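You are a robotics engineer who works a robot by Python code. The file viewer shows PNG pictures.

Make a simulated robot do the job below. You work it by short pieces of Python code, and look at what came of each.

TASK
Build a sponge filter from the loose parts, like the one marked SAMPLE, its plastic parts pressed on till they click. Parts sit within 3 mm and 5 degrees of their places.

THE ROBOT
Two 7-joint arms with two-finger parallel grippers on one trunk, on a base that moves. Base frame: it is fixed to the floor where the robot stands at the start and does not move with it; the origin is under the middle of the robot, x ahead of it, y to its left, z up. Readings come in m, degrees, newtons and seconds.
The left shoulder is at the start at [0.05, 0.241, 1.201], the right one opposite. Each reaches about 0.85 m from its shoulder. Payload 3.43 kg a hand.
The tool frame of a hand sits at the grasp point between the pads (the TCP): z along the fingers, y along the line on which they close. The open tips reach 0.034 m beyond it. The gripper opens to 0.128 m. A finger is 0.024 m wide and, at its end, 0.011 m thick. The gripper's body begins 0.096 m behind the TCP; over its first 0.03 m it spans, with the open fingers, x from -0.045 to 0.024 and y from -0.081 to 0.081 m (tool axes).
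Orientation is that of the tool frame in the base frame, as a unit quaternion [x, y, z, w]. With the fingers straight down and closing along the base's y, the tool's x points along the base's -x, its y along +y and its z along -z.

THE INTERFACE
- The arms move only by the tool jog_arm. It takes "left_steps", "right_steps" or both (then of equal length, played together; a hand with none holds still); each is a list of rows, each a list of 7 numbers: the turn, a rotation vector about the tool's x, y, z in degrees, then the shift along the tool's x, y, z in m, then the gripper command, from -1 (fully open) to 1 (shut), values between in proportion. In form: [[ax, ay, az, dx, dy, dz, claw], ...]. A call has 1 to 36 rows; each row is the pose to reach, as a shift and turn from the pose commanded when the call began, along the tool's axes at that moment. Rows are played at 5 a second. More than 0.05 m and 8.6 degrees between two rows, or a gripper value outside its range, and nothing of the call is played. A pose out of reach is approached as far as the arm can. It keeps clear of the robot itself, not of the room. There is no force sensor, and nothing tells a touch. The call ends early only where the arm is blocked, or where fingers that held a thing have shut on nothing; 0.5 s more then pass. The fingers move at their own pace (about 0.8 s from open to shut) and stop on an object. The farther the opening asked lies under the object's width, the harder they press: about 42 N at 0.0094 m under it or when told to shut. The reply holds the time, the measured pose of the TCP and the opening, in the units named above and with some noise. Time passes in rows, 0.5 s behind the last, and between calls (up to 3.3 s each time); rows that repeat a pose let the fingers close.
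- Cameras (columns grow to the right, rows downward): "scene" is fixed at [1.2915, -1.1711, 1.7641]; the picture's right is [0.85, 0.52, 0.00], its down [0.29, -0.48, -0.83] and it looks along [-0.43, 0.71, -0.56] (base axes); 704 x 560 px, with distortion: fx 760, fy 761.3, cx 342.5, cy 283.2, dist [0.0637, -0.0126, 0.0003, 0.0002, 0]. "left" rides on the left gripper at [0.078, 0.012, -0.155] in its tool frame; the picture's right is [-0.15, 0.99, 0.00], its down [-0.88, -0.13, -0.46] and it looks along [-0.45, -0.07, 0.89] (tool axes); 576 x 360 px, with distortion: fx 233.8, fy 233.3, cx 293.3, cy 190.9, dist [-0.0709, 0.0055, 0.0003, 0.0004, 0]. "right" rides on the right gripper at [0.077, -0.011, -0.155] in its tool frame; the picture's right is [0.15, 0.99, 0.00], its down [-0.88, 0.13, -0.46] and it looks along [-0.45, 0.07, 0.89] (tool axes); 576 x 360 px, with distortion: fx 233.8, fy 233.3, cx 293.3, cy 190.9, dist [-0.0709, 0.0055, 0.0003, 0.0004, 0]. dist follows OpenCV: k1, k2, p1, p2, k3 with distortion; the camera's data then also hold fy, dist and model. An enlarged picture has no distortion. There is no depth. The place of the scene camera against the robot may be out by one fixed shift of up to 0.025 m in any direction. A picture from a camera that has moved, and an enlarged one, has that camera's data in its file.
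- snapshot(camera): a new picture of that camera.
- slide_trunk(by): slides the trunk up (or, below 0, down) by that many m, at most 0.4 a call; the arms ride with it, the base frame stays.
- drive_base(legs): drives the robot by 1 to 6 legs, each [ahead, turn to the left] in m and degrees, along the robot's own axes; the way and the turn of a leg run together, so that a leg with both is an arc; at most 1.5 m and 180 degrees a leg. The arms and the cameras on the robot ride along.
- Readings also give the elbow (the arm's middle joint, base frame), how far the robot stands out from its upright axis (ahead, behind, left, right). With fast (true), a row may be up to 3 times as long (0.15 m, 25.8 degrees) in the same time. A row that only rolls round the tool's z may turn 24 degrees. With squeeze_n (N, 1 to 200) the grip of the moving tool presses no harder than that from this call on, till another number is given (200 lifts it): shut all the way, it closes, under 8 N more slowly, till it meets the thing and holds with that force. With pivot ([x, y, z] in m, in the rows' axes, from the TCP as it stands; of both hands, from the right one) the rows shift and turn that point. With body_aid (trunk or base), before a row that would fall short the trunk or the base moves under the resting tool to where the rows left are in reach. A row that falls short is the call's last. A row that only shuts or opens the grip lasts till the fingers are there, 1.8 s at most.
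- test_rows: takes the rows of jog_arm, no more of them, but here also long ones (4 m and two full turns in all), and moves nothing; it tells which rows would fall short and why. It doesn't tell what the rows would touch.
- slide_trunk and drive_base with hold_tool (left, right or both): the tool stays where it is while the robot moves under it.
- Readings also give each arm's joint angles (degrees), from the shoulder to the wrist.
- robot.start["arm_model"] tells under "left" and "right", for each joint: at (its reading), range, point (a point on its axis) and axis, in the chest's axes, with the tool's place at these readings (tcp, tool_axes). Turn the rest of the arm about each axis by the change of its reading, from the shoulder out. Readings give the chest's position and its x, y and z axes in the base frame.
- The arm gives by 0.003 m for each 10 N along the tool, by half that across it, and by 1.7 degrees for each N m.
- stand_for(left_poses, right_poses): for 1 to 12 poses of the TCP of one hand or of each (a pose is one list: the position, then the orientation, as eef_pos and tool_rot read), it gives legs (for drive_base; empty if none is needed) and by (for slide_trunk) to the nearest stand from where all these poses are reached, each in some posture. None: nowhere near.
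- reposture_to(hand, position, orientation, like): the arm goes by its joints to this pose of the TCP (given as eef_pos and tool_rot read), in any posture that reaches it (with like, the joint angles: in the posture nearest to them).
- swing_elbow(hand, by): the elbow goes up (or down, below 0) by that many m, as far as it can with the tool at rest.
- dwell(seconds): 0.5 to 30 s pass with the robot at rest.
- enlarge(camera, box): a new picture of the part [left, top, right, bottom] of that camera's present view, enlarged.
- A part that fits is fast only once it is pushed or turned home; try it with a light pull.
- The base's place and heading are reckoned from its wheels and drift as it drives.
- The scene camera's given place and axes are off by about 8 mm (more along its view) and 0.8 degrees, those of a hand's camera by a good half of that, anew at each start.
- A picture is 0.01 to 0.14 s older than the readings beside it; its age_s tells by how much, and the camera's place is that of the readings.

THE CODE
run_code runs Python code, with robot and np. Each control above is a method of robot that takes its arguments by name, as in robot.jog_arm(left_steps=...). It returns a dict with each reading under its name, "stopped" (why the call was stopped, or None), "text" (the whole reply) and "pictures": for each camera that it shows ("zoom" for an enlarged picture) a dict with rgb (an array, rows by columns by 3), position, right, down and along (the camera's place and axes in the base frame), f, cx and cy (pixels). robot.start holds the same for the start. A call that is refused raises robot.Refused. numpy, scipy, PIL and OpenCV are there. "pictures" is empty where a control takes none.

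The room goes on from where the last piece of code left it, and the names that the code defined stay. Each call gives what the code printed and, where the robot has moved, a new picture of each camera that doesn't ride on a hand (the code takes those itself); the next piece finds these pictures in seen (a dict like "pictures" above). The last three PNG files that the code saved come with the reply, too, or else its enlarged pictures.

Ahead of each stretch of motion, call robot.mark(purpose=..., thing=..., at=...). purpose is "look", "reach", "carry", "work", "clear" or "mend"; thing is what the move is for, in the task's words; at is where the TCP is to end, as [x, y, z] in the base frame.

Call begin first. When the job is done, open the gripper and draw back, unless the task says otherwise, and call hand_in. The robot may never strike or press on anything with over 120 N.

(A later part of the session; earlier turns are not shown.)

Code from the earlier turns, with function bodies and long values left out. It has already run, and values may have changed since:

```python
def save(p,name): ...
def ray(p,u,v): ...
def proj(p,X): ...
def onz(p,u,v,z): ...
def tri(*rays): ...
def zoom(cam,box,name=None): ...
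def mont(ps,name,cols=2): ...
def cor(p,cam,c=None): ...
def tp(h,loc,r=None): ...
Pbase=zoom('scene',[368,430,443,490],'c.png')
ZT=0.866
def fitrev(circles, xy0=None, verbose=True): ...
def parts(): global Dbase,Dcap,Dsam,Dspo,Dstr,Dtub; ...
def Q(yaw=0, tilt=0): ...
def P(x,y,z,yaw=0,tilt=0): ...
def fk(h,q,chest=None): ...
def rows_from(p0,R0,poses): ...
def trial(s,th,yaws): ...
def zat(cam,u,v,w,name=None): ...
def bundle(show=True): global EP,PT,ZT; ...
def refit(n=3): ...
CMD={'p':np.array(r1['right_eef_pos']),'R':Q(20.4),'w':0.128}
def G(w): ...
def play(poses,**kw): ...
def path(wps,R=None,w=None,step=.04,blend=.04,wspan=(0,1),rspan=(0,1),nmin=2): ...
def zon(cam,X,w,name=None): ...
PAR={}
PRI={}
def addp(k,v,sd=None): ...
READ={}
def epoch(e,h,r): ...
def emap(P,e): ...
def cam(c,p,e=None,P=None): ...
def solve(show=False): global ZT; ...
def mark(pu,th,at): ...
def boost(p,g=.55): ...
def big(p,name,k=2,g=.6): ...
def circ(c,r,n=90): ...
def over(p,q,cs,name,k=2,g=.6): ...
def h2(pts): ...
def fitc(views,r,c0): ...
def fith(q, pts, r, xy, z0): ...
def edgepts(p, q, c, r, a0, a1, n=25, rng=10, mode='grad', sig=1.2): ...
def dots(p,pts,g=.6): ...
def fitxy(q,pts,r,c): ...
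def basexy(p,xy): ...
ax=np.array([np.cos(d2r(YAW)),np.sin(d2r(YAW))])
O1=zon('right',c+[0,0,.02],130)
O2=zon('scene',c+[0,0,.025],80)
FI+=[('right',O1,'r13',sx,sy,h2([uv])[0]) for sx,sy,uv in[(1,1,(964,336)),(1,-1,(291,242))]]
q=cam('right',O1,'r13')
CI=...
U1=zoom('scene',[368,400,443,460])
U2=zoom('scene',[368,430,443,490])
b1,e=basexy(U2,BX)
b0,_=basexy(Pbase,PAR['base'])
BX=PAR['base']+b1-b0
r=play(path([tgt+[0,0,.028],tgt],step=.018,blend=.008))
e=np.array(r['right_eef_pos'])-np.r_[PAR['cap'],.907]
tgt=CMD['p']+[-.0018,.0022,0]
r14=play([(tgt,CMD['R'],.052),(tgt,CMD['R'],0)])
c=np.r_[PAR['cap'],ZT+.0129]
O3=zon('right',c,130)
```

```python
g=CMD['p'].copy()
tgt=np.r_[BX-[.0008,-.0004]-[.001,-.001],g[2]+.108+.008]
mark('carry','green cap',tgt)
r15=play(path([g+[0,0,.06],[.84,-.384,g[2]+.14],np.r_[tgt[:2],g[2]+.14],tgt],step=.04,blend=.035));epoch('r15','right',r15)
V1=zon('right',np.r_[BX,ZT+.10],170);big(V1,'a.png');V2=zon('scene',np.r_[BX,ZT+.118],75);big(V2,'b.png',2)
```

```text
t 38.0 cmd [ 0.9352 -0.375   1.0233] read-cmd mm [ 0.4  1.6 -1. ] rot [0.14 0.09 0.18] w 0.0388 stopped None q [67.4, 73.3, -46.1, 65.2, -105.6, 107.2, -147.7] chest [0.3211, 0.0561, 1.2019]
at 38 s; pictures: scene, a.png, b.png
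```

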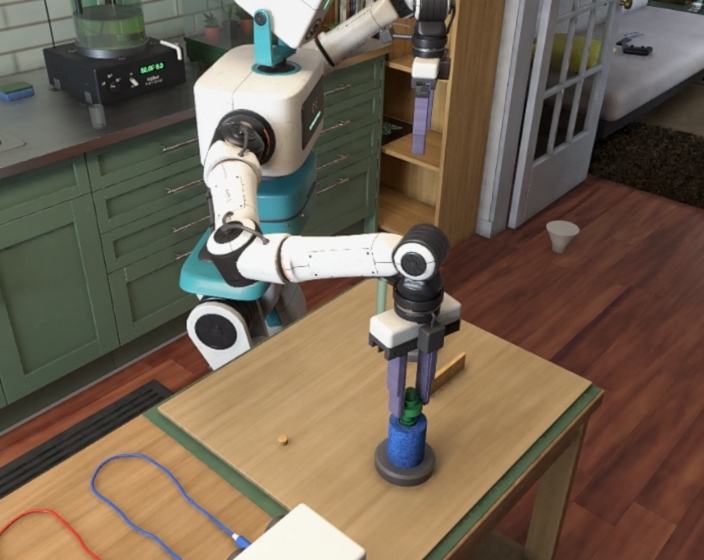

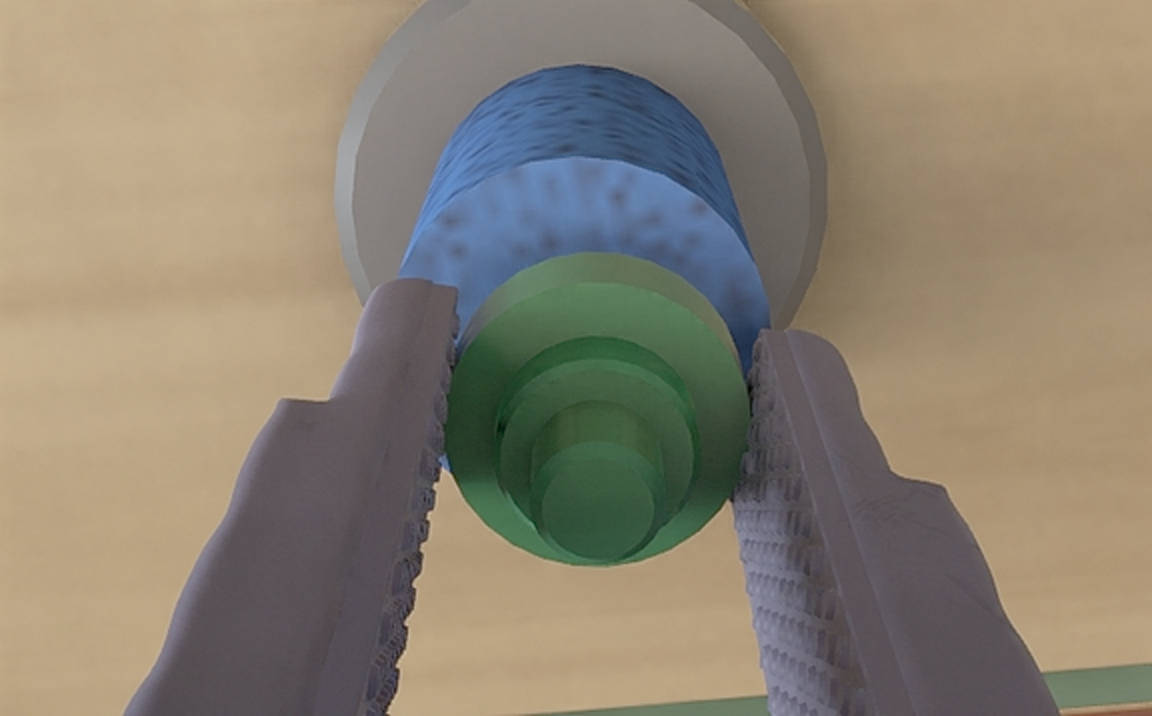

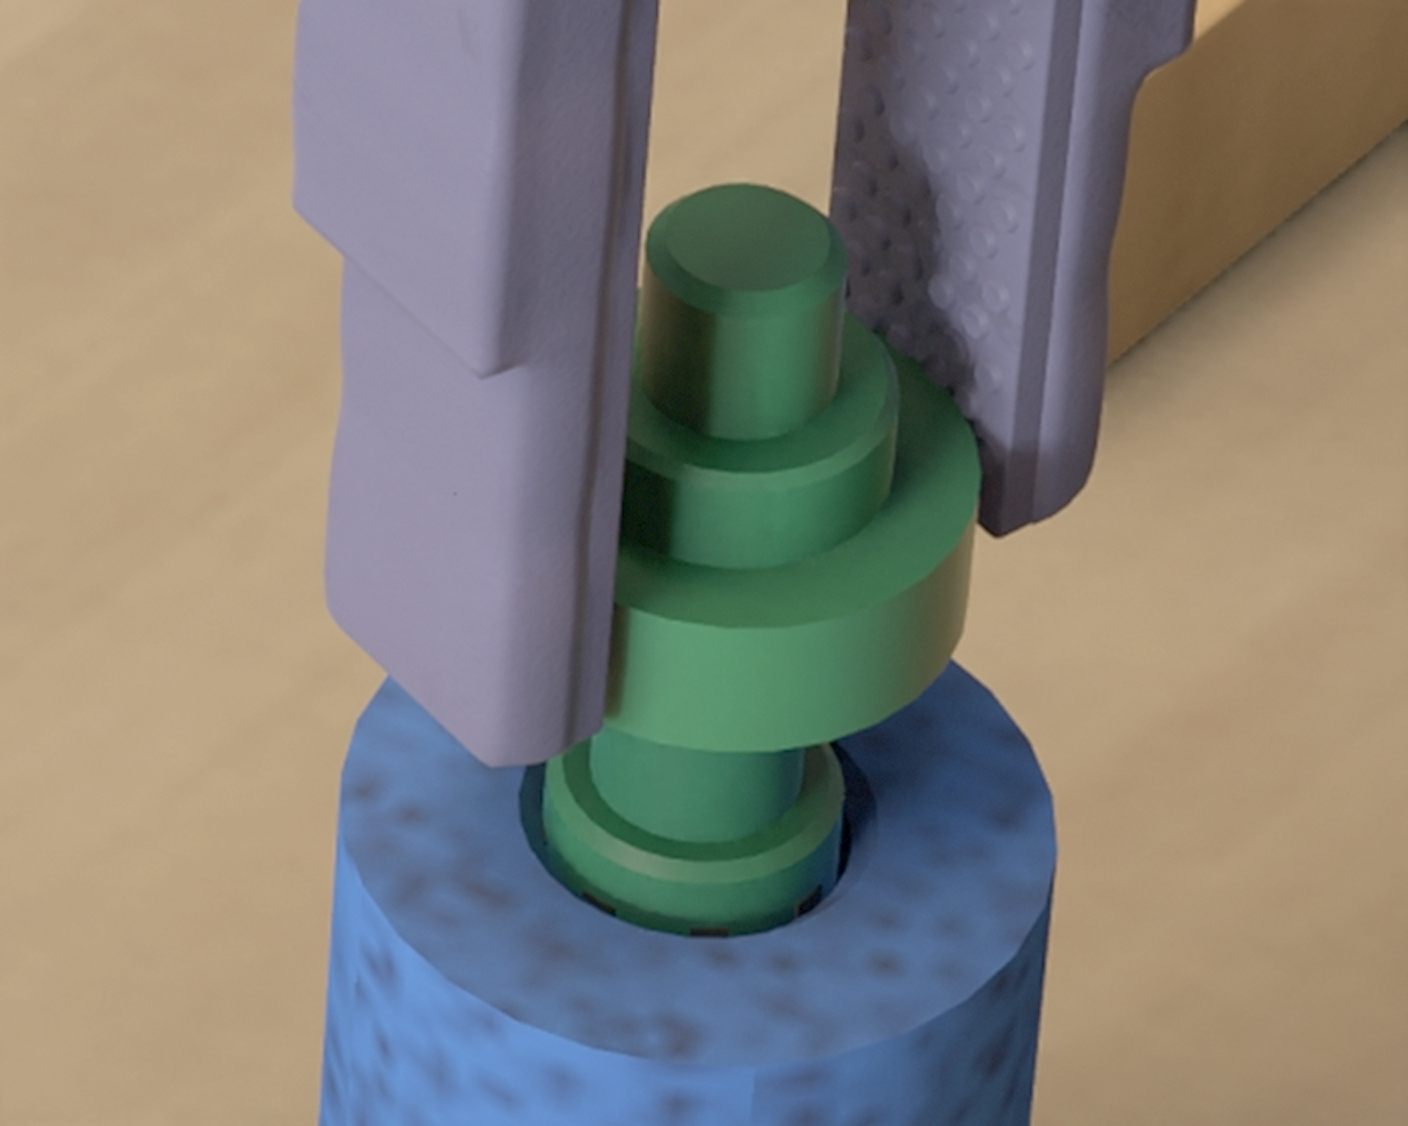

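```python
qh=cam('right',V1,'r15');qs=cam('scene',V2)
c=np.r_[BX+[0,.003],ZT+.115]
for it in range(3):
    e1=edgepts(V2,qs,c,.02,35,75,n=10,rng=10)+edgepts(V2,qs,c,.02,-20,10,n=8,rng=8);e2=edgepts(V1,qh,c,.02,-60,60,mode='blue',rng=8)
    c=fitc([(qs,e1),(qh,e2)],.02,c)
cb=np.r_[BX,ZT+.092]
for it in range(2):
    e3=edgepts(V2,qs,cb,.0289,95,125,n=8,mode='blue')+edgepts(V2,qs,cb,.0289,-115,-95,n=8,mode='blue')+h2([(730,1068),(600,1048),(900,1037)]);e4=edgepts(V1,qh,cb,.0289,-60,60,rng=3)
    cb=fitc([(qs,e3),(qh,e4)],.0289,cb)
print((c-cb)*1e3,(c[:2]-BX)*1e3,c[2]-ZT)
t,_=tri(ray(qs,*h2([(748,237)])[0]),ray(qh,*h2([(599,508)])[0]));print('cap top',(t-np.r_[BX,ZT])*1e3,_)
mont([dots(V2,e1+e3),dots(V1,e2+e4)],'a.png')
```

```text
[ 0.9367 -0.3734  0.985 ] rms mm 0.26
[ 0.9367 -0.3734  0.985 ] rms mm 0.28
[ 0.9367 -0.3734  0.985 ] rms mm 0.28
[ 0.9376 -0.3765  0.9624] rms mm 0.33
[ 0.9376 -0.3765  0.9623] rms mm 0.32
[-0.84553599  3.07897629 22.63930169] [-0.31233163  3.04720959] 0.11421704976573055
cap top [ -0.35454139   3.34777053 149.9936366 ] [np.float64(0.00035389303186947877), np.float64(0.0003538930318694632)]
at 38 s; pictures: a.png
```

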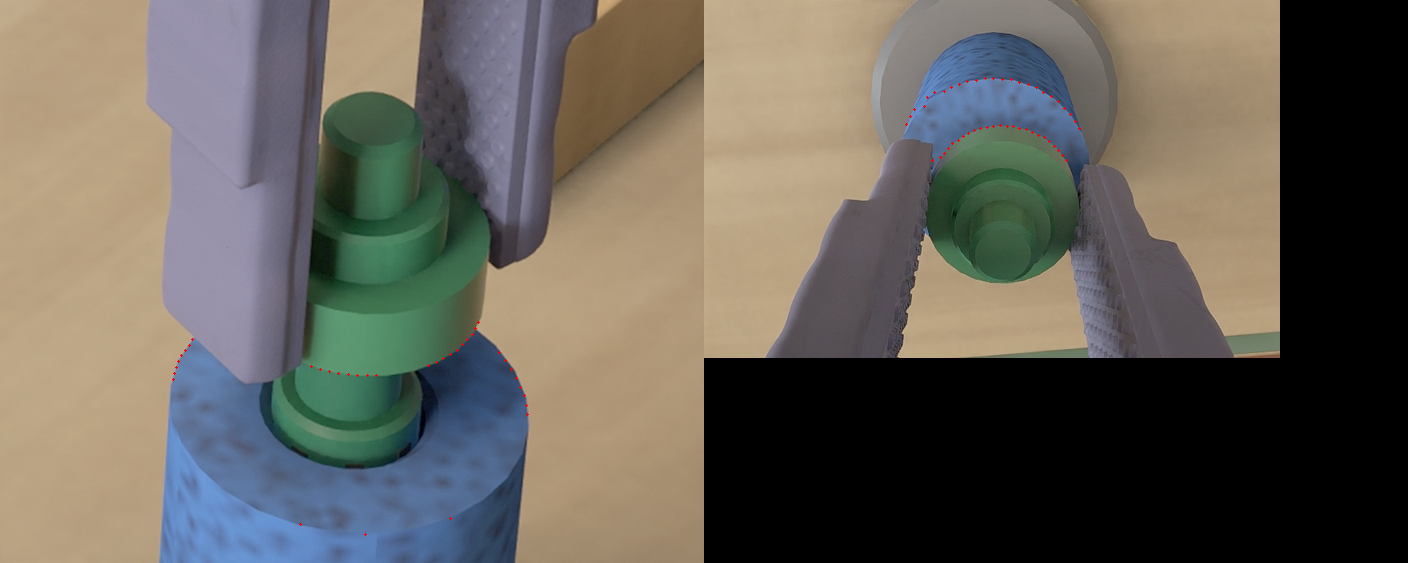

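```python
tgt=CMD['p']+[.0005,-.0028,-.004]
mark('carry','green cap',tgt)
r16=play([(CMD['p']+[.0004,-.0022,-.0015],CMD['R'],0),(tgt,CMD['R'],0)]);epoch('r16','right',r16)
def capmeas(ep,c,name='a.png'):
    V1=zon('right',np.r_[BX,ZT+.10],170);V2=zon('scene',np.r_[BX,ZT+.108],75)
    qh=cam('right',V1,ep);qs=cam('scene',V2)
    for it in range(3):
        e1=edgepts(V2,qs,c,.02,35,75,n=10,rng=12)+edgepts(V2,qs,c,.02,-20,10,n=8,rng=10);e2=edgepts(V1,qh,c,.02,-55,55,mode='blue',rng=8)
        c=fitc([(qs,e1),(qh,e2)],.02,c)
    cb=np.r_[BX,ZT+.092]
    for it in range(2):
        e3=edgepts(V2,qs,cb,.0289,95,115,n=8,mode='blue')+edgepts(V2,qs,cb,.0289,-40,60,n=12,rng=5);e4=edgepts(V1,qh,cb,.0289,-50,35,rng=5)
        cb=fitc([(qs,e3),(qh,e4)],.0289,cb)
    print('vs sponge',(c-cb)*1e3,'vs axis',(c[:2]-BX)*1e3,'h',c[2]-ZT)
    mont([dots(V2,e1+e3),dots(V1,e2+e4)],name)
    return c,cb
c,cb=capmeas('r16',c+np.array(r16['right_eef_pos'])-r15['right_eef_pos'])
```

```text
t 38.7 cmd [ 0.9357 -0.3778  1.0193] read-cmd mm [ 0.5  0.2 -1.2] rot [0.14 0.09 0.18] w 0.0388 stopped None q [67.0, 73.4, -46.2, 64.5, -105.6, 106.5, -148.4] chest [0.321, 0.056, 1.2019]
[ 0.9365 -0.3783  0.9805] rms mm 0.5
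[ 0.9365 -0.3782  0.9807] rms mm 0.49
[ 0.9365 -0.3782  0.9807] rms mm 0.49
[ 0.937  -0.3768  0.9625] rms mm 0.48
[ 0.937  -0.3768  0.9625] rms mm 0.5
vs sponge [-0.42698623 -1.39928585 18.20184956] vs axis [-0.49602283 -1.7863105 ] h 0.10992229270719822
at 39 s; pictures: scene, a.png
```

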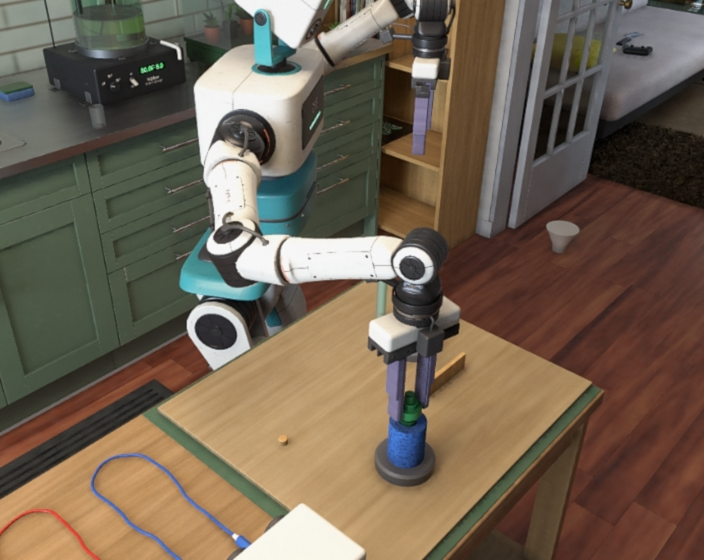

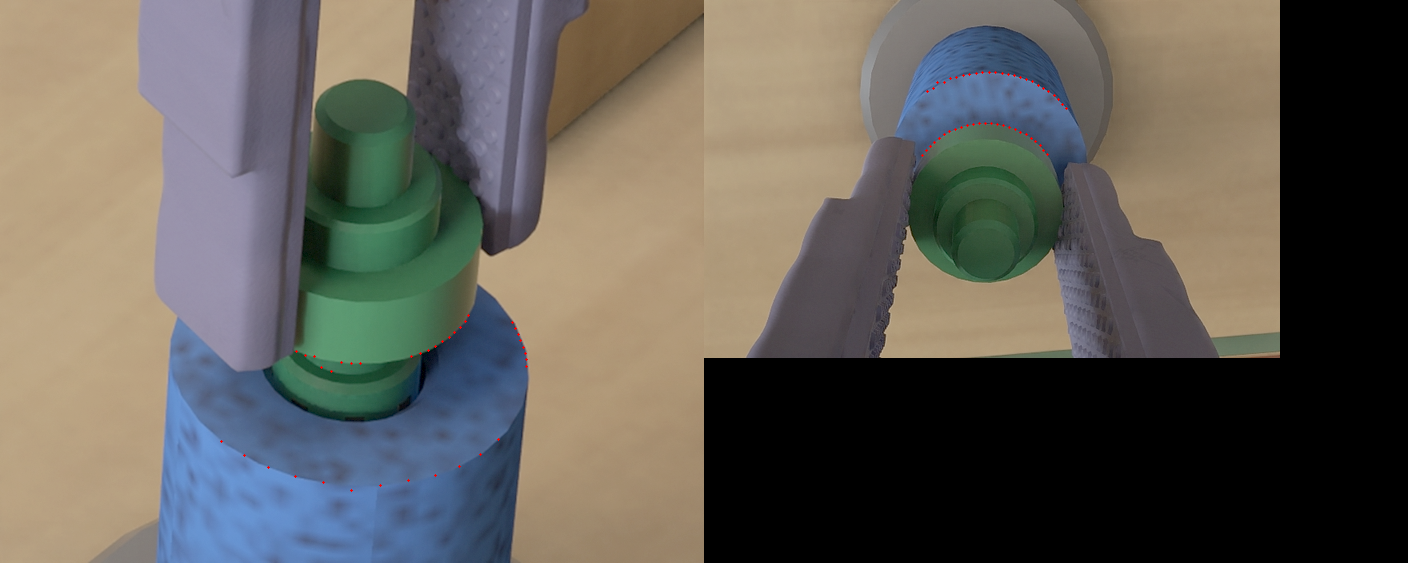

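```python
p0=CMD['p']+[.0003,.0011,0];seat=p0-[0,0,.0138]
mark('work','green cap',seat)
r17=play([(p0-[0,0,d],CMD['R'],0) for d in(.0015,.0045,.008,.011,.014,.017,.020,.023)]);epoch('r17','right',r17)
c,cb=capmeas('r17',c+np.array(r17['right_eef_pos'])-r16['right_eef_pos'])
W1=zon('scene',np.r_[BX,ZT+.06],140,'b.png')
```

```text
t 40.5 cmd [ 0.936  -0.3767  0.9963] read-cmd mm [0.6 0.2 7.7] rot [-0.05 -0.22  0.18] w 0.0388 stopped None q [64.2, 74.2, -46.4, 65.6, -104.3, 103.6, -147.8] chest [0.3209, 0.0565, 1.2011]
[ 0.9371 -0.3772  0.967 ] rms mm 1.19
[ 0.937  -0.3775  0.9673] rms mm 1.13
[ 0.9367 -0.378   0.968 ] rms mm 0.9
[ 0.9371 -0.3767  0.9626] rms mm 0.31
[ 0.937  -0.3767  0.9626] rms mm 0.32
vs sponge [-0.35575104 -1.2703361   5.44305397] vs axis [-0.34262188 -1.55110925] h 0.09728545134953426
at 41 s; pictures: scene, a.png, b.png
```

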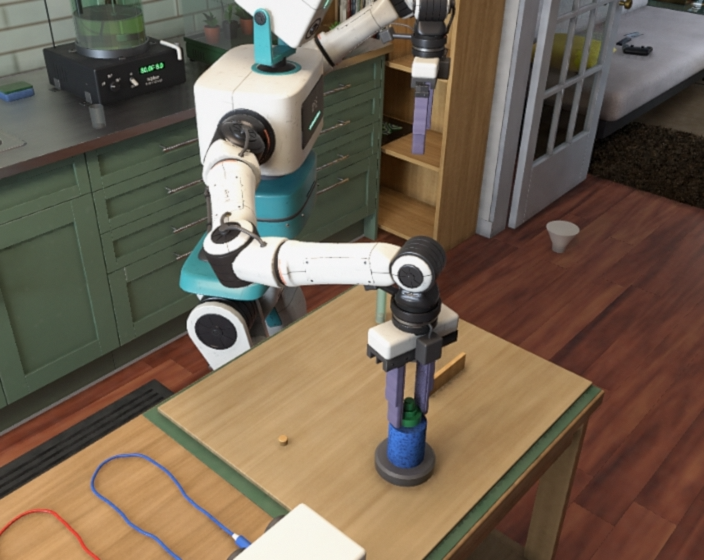

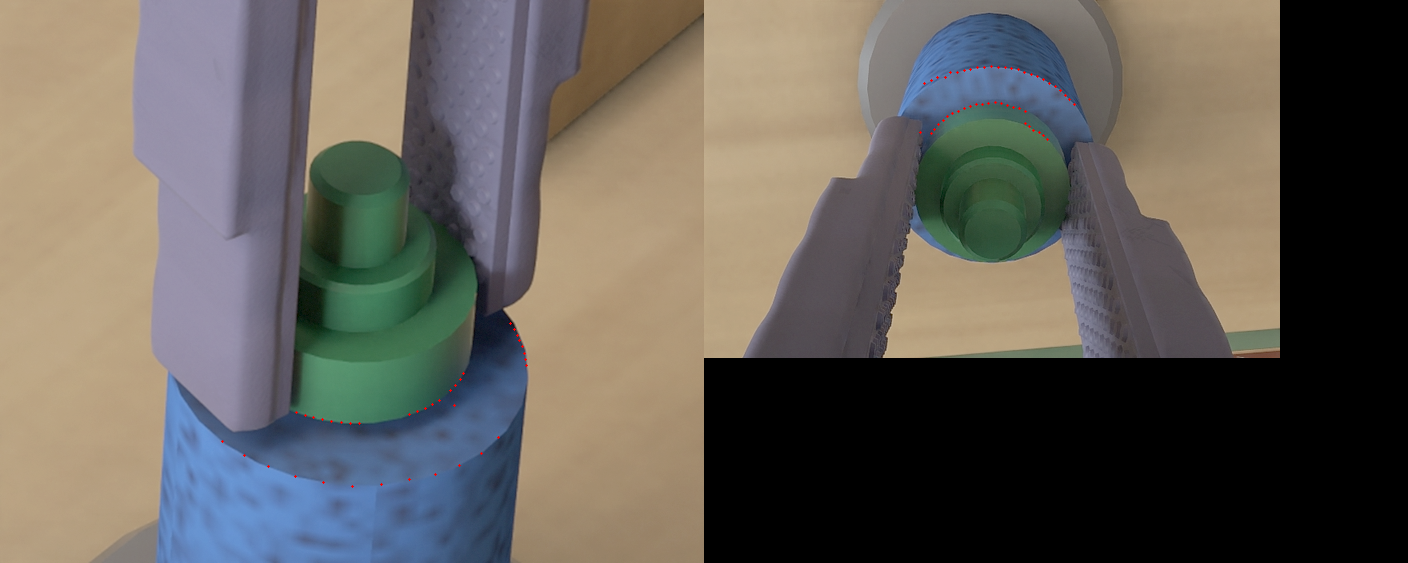

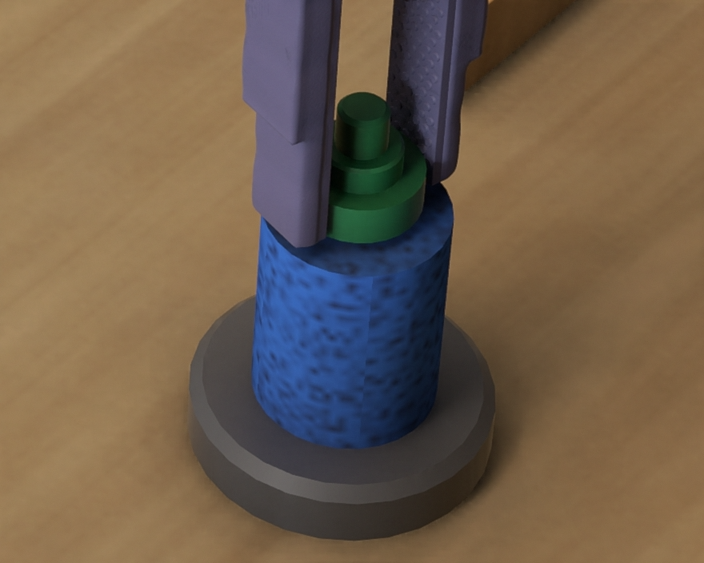

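```python
V2=zon('scene',np.r_[BX,ZT+.108],75);qs=cam('scene',V2)
e=edgepts(V2,qs,np.r_[BX,ZT+.0962],.02,-20,70,mode='blue',rng=10);h=fith(qs,e,.02,BX,ZT+.096)
t,_=tri(ray(qs,358,167.5),(np.r_[BX,0],np.array([0,0,1.])));print('top',t[2]-ZT,_)
if t[2]-ZT<.133:
    mark('work','green cap',seat+[0,0,.004])
    r18=play([(seat+[0,0,d],CMD['R'],0) for d in(-.004,0,.002,.004)]);epoch('r18','right',r18)
    W2=zon('scene',np.r_[BX,ZT+.06],140);mont([W1,W2],'b.png')
    W3=zon('scene',np.r_[BX,ZT+.108],75);mont([V2,W3],'a.png')
```

```text
side mm -0.28 height mm 96.35
top 0.13239718408351953 [np.float64(0.00027061993079378595), np.float64(0.0002706199307937446)]
t 41.7 cmd [ 0.936  -0.3767  1.0095] read-cmd mm [-0.2  0.5 -1.4] rot [0.16 0.2  0.04] w 0.0388 stopped None q [65.4, 73.9, -46.4, 65.2, -104.8, 105.1, -148.0] chest [0.3212, 0.0555, 1.2005]
at 42 s; pictures: scene, b.png, a.png
```

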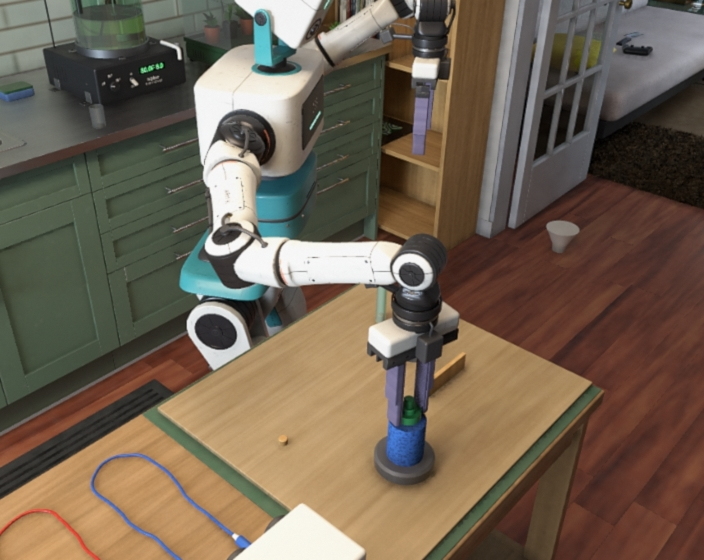

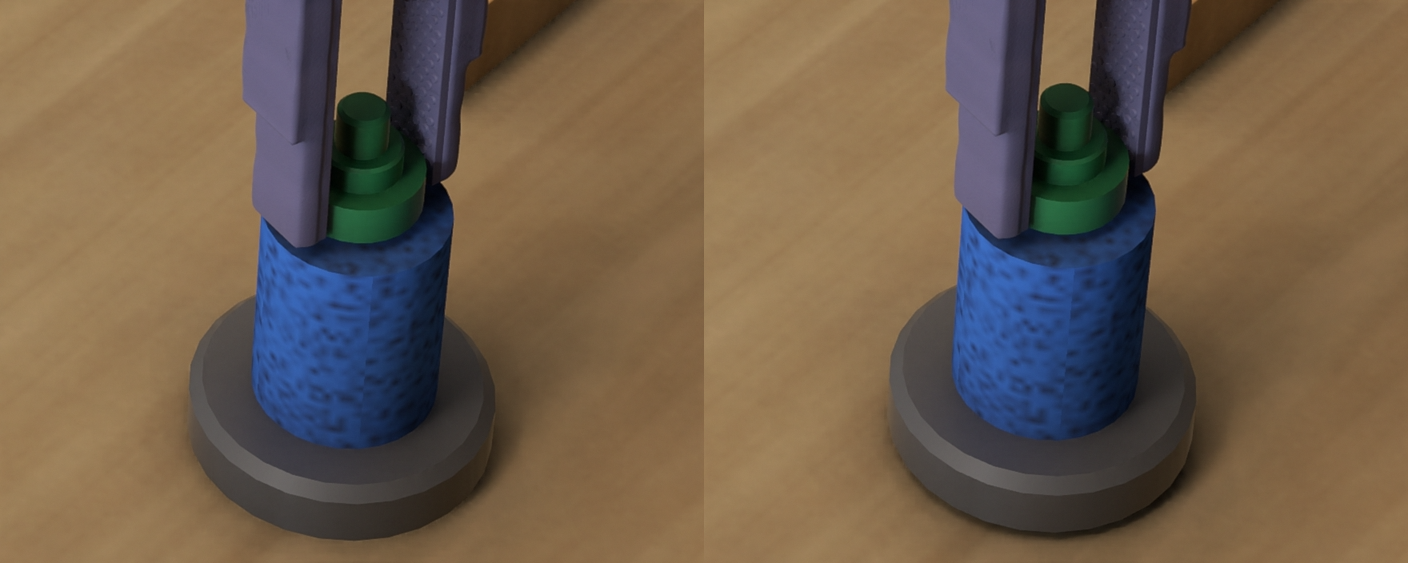

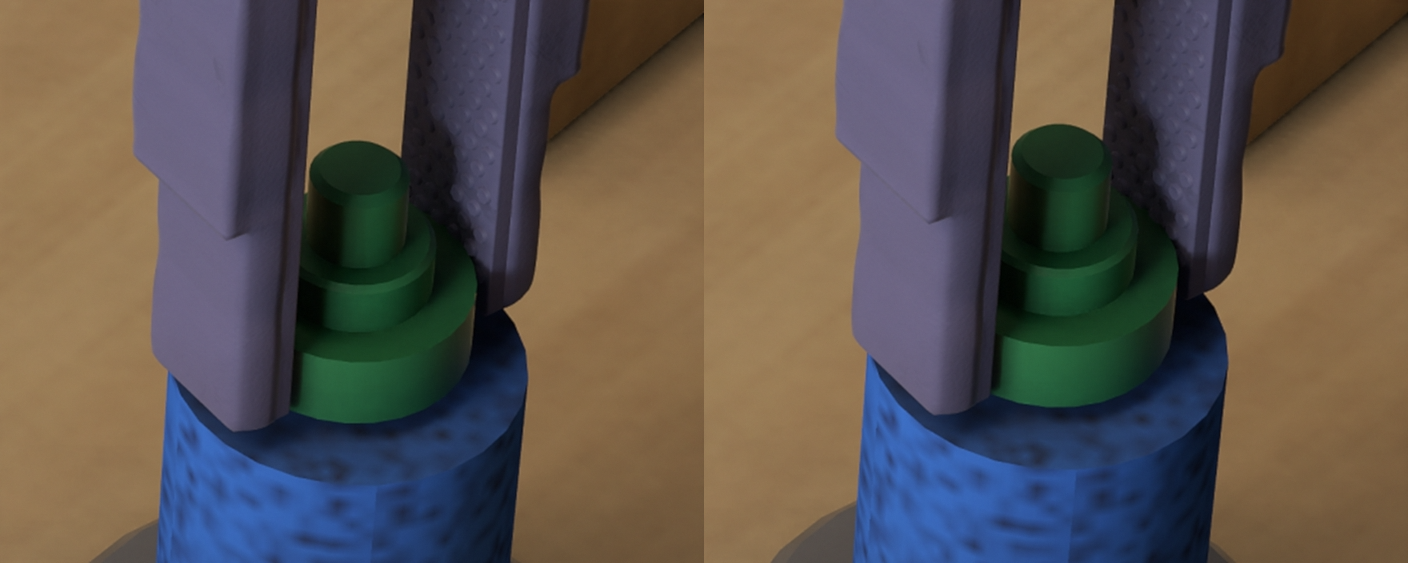

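```python
down=seat+[0,0,-.0005]
mark('carry','green cap with the stack',down)
r=play([(down,CMD['R'],0)])
tgt=np.r_[PAR['tub']-[.0008,0],ZT+.100+.034+.015]
w0=CMD['w'];CMD['w']=.06;ps=[(down,CMD['R'],.06)]+path([np.r_[down[:2],1.068],[.725,-.21,1.06],np.r_[tgt[:2],1.05],tgt],w=.05,step=.044,blend=.03,wspan=(.4,.9));CMD['w']=w0
t=robot.test_rows(right_steps=rows_from(CMD['p'],CMD['R'],[(p,R,G(w)) for p,R,w in ps]+[(tgt-[0,0,.085],CMD['R'],0)]))['text'];print(t)
assert 'every row' in t
mark('reach','clear lift tube',tgt)
r19=play(ps);epoch('r19','right',r19);print(r19['right_elbow'])
c=np.r_[PAR['tub'],ZT+.1002]
X1=zon('right',c,130);X2=zon('scene',c,110)
over(X1,cam('right',X1,'r19'),[(c,.0104),(np.r_[c[:2],ZT],.0104)],'a.png');over(X2,cam('scene',X2),[(c,.0104),(np.r_[c[:2],ZT],.0104)],'b.png',1)
save(robot.snapshot(camera='left')['pictures']['left'],'l.png')
```

```text
t 42.2 cmd [ 0.936  -0.3767  1.005 ] read-cmd mm [-0.4  0.1 -2. ] rot [0.14 0.09 0.04] w 0.0388 stopped None q [64.7, 74.0, -46.5, 65.2, -104.5, 104.3, -148.0] chest [0.3211, 0.0555, 1.2006]
every row is in reach
t 46.3 cmd [ 0.7195 -0.0576  1.0197] read-cmd mm [ 2.1 -1.4 -2.7] rot [0.   0.   0.04] w 0.0498 stopped None q [78.4, 62.8, -66.0, 130.9, -84.9, 103.9, -67.1] chest [0.3202, 0.0555, 1.2043]
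[0.6931, -0.3519, 1.177]
at 46 s; pictures: scene, a.png, b.png, l.png
```

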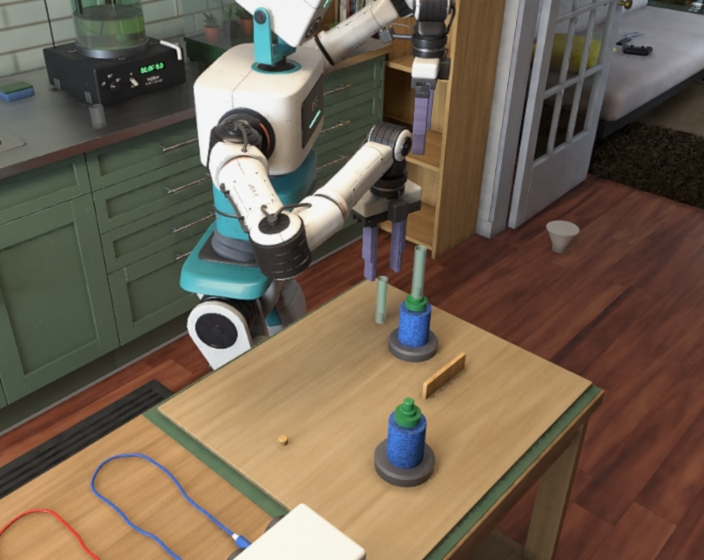

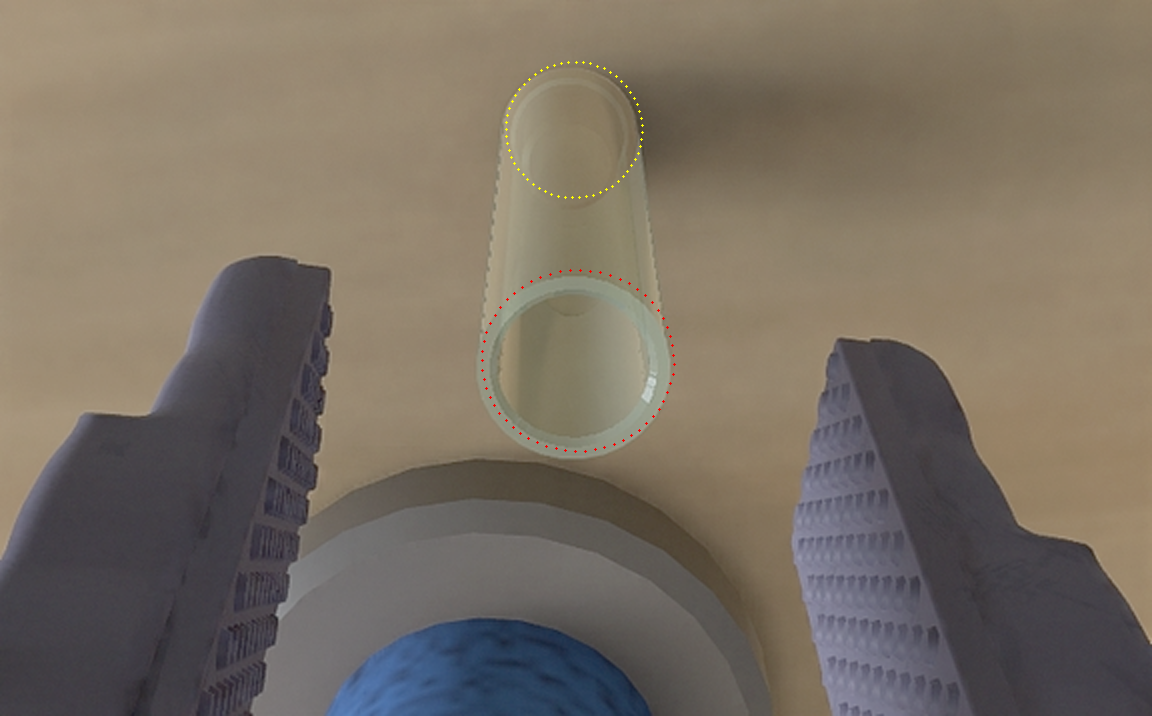

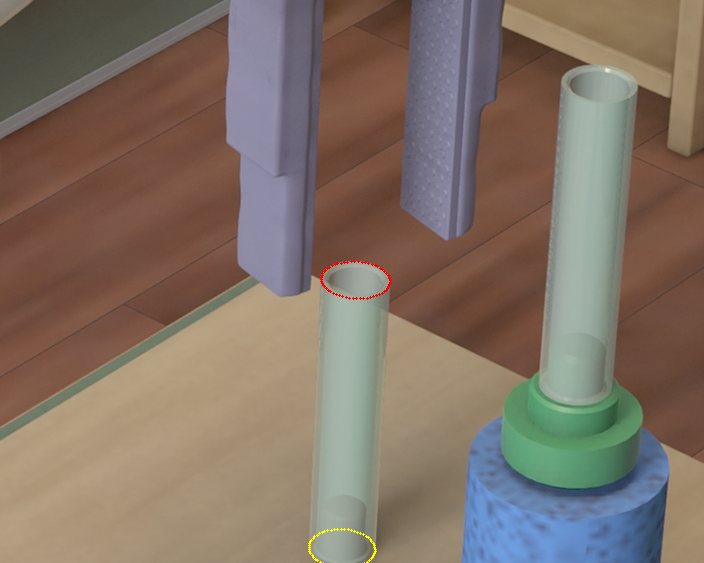

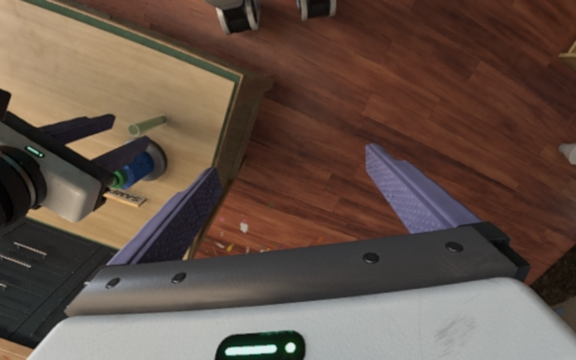

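```python
U1=zoom('scene',[368,390,443,450]);U2=zoom('scene',[368,430,443,490])
b1,e=basexy(U2,BX);BX=PAR['base']+b1-b0;print(BX)
over(U1,cam('scene',U1),[(np.r_[BX,ZT+.1322],.0065),(np.r_[BX,ZT+.1172],.013),(np.r_[BX,ZT+.1092],.02)],'c.png')
tgt=np.r_[CMD['p'][:2]+[0,.0002],ZT+.066+.0015]
mark('reach','clear lift tube',tgt)
r=play(path([tgt],step=.025))
e=np.array(r['right_eef_pos'])[:2]-PAR['tub'];print(e*1e3,r['right_elbow'])
ay=np.array([-ax[1],ax[0]])
if abs(e@ay)<.002 and abs(e@ax)<.004:
    r20=play([(tgt,CMD['R'],0)]);epoch('r20','right',r20)
c=np.r_[PAR['tub'],ZT+.06]
X3=zon('right',c,170);big(X3,'a.png',1);X4=zon('scene',c,110,'b.png')
```

```text
xy [ 0.9367 -0.3776] rms 0.13
xy [ 0.9367 -0.3776] rms 0.13
[ 0.93676231 -0.37782185]
t 47.7 cmd [ 0.7195 -0.0574  0.9382] read-cmd mm [-0.7 -1.1 -0. ] rot [0.02 0.11 0.04] w 0.0498 stopped None q [67.9, 63.8, -72.1, 131.7, -98.4, 94.9, -68.7] chest [0.3204, 0.0556, 1.2041]
[-1.48280253 -0.88354049] [0.6819, -0.3547, 1.1517]
t 48.7 cmd [ 0.7195 -0.0574  0.9382] read-cmd mm [-0.7 -1.1 -0. ] rot [0.02 0.11 0.18] w 0.0195 stopped None q [67.9, 63.8, -72.0, 131.7, -98.4, 94.9, -68.7] chest [0.3204, 0.0556, 1.2041]
at 49 s; pictures: scene, c.png, a.png, b.png
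```

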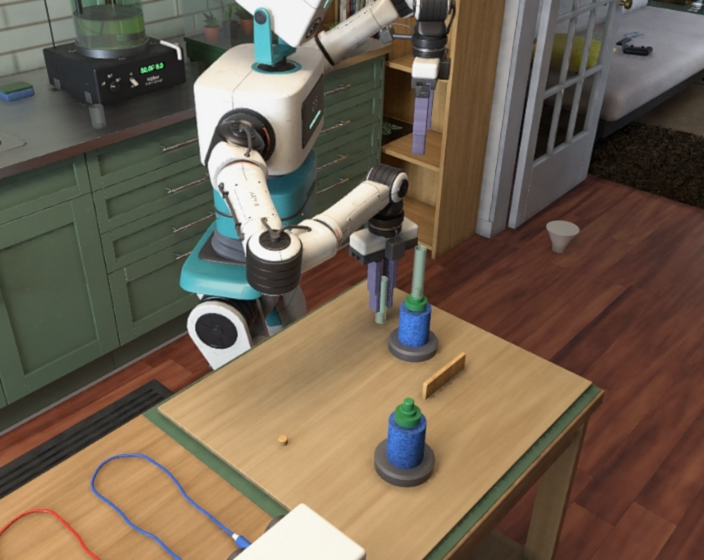

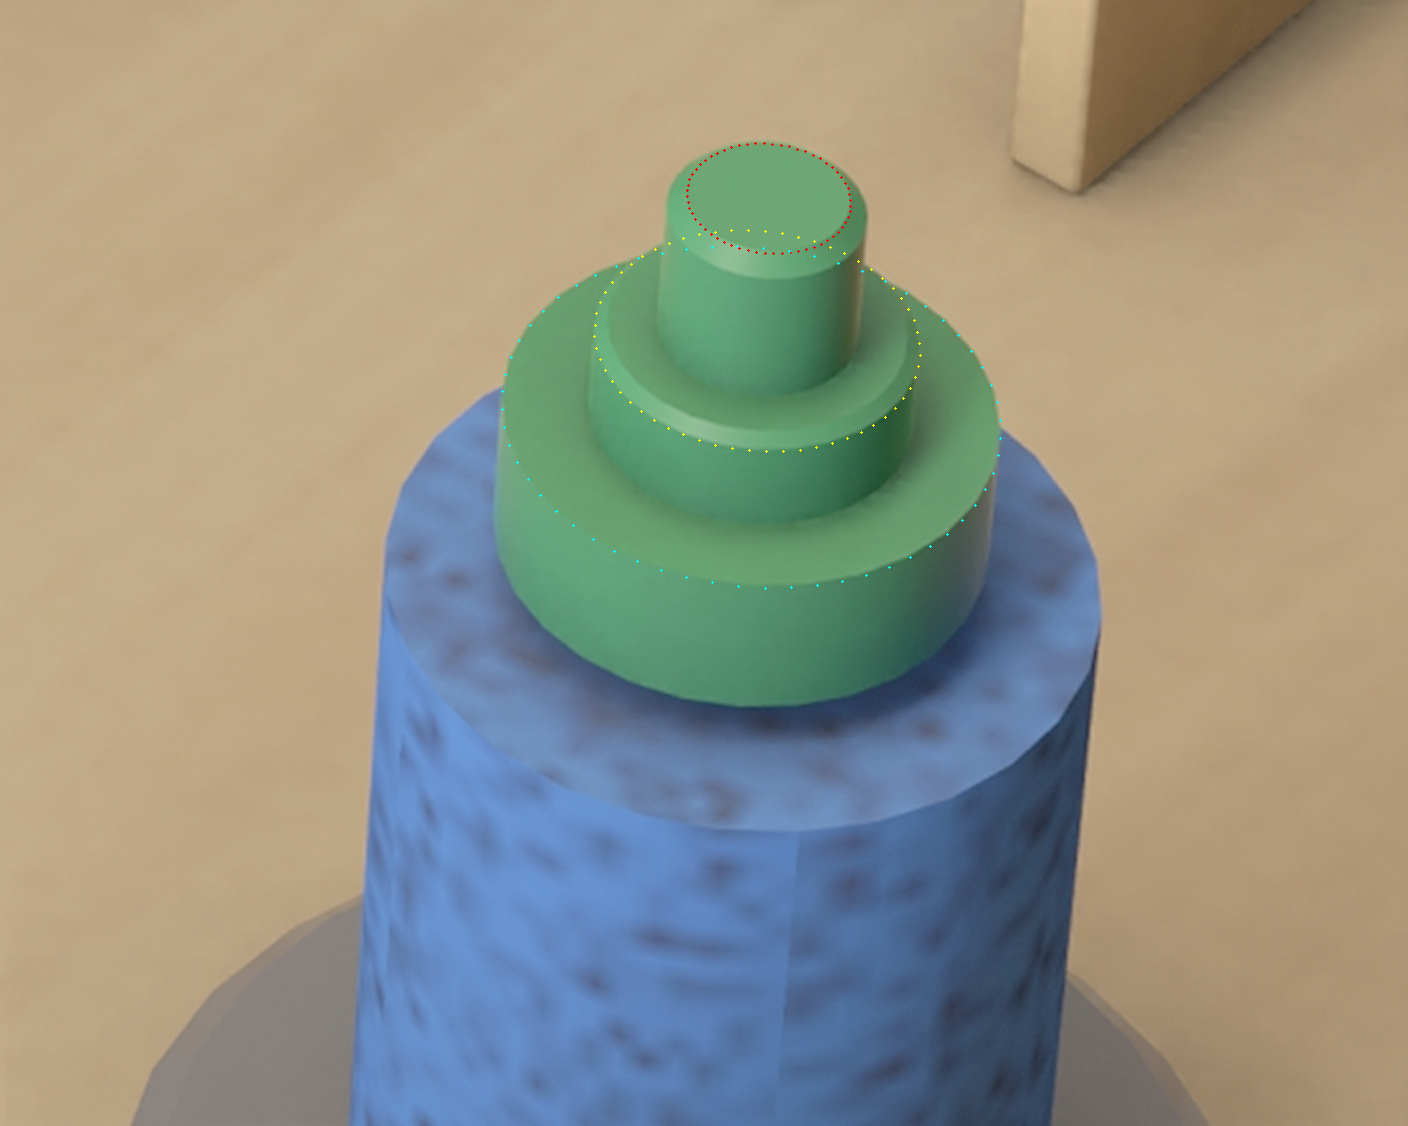

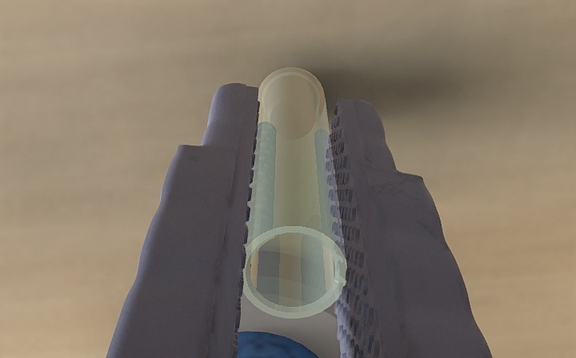

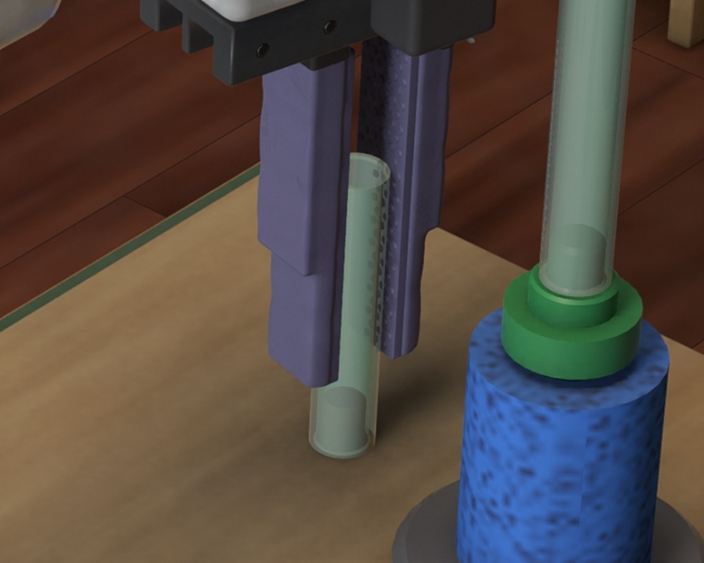

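```python
g=CMD['p'].copy()
tgt=np.r_[BX-ax*.0012-[.0006,0],g[2]+.132+.009]
ps=path([g+[0,0,.095],[.728,-.21,1.075],np.r_[tgt[:2],tgt[2]+.018],tgt],step=.04,blend=.035)
t=robot.test_rows(right_steps=rows_from(CMD['p'],CMD['R'],[(p,R,G(w)) for p,R,w in ps]+[(tgt-[0,0,.035],CMD['R'],1)]))['text'];print(t)
assert 'every row' in t
mark('carry','clear lift tube',tgt)
r21=play(ps);epoch('r21','right',r21)
Y1=zon('right',np.r_[BX,ZT+.135],100);big(Y1,'a.png');Y2=zon('scene',np.r_[BX,ZT+.14],50);big(Y2,'b.png',2)
Y3=zon('right',np.r_[BX,ZT+.24],100);Y4=zon('scene',np.r_[BX,ZT+.19],110);mont([boost(Y3),boost(Y4)],'c.png')
```

```text
every row is in reach
t 52.5 cmd [ 0.9351 -0.3773  1.0792] read-cmd mm [ 0.6 -0.6 -1.2] rot [-0.09  0.14  0.18] w 0.0195 stopped None q [87.4, 72.6, -61.4, 61.1, -104.1, 112.4, -149.3] chest [0.3214, 0.0554, 1.2]
at 53 s; pictures: scene, a.png, b.png, c.png
```

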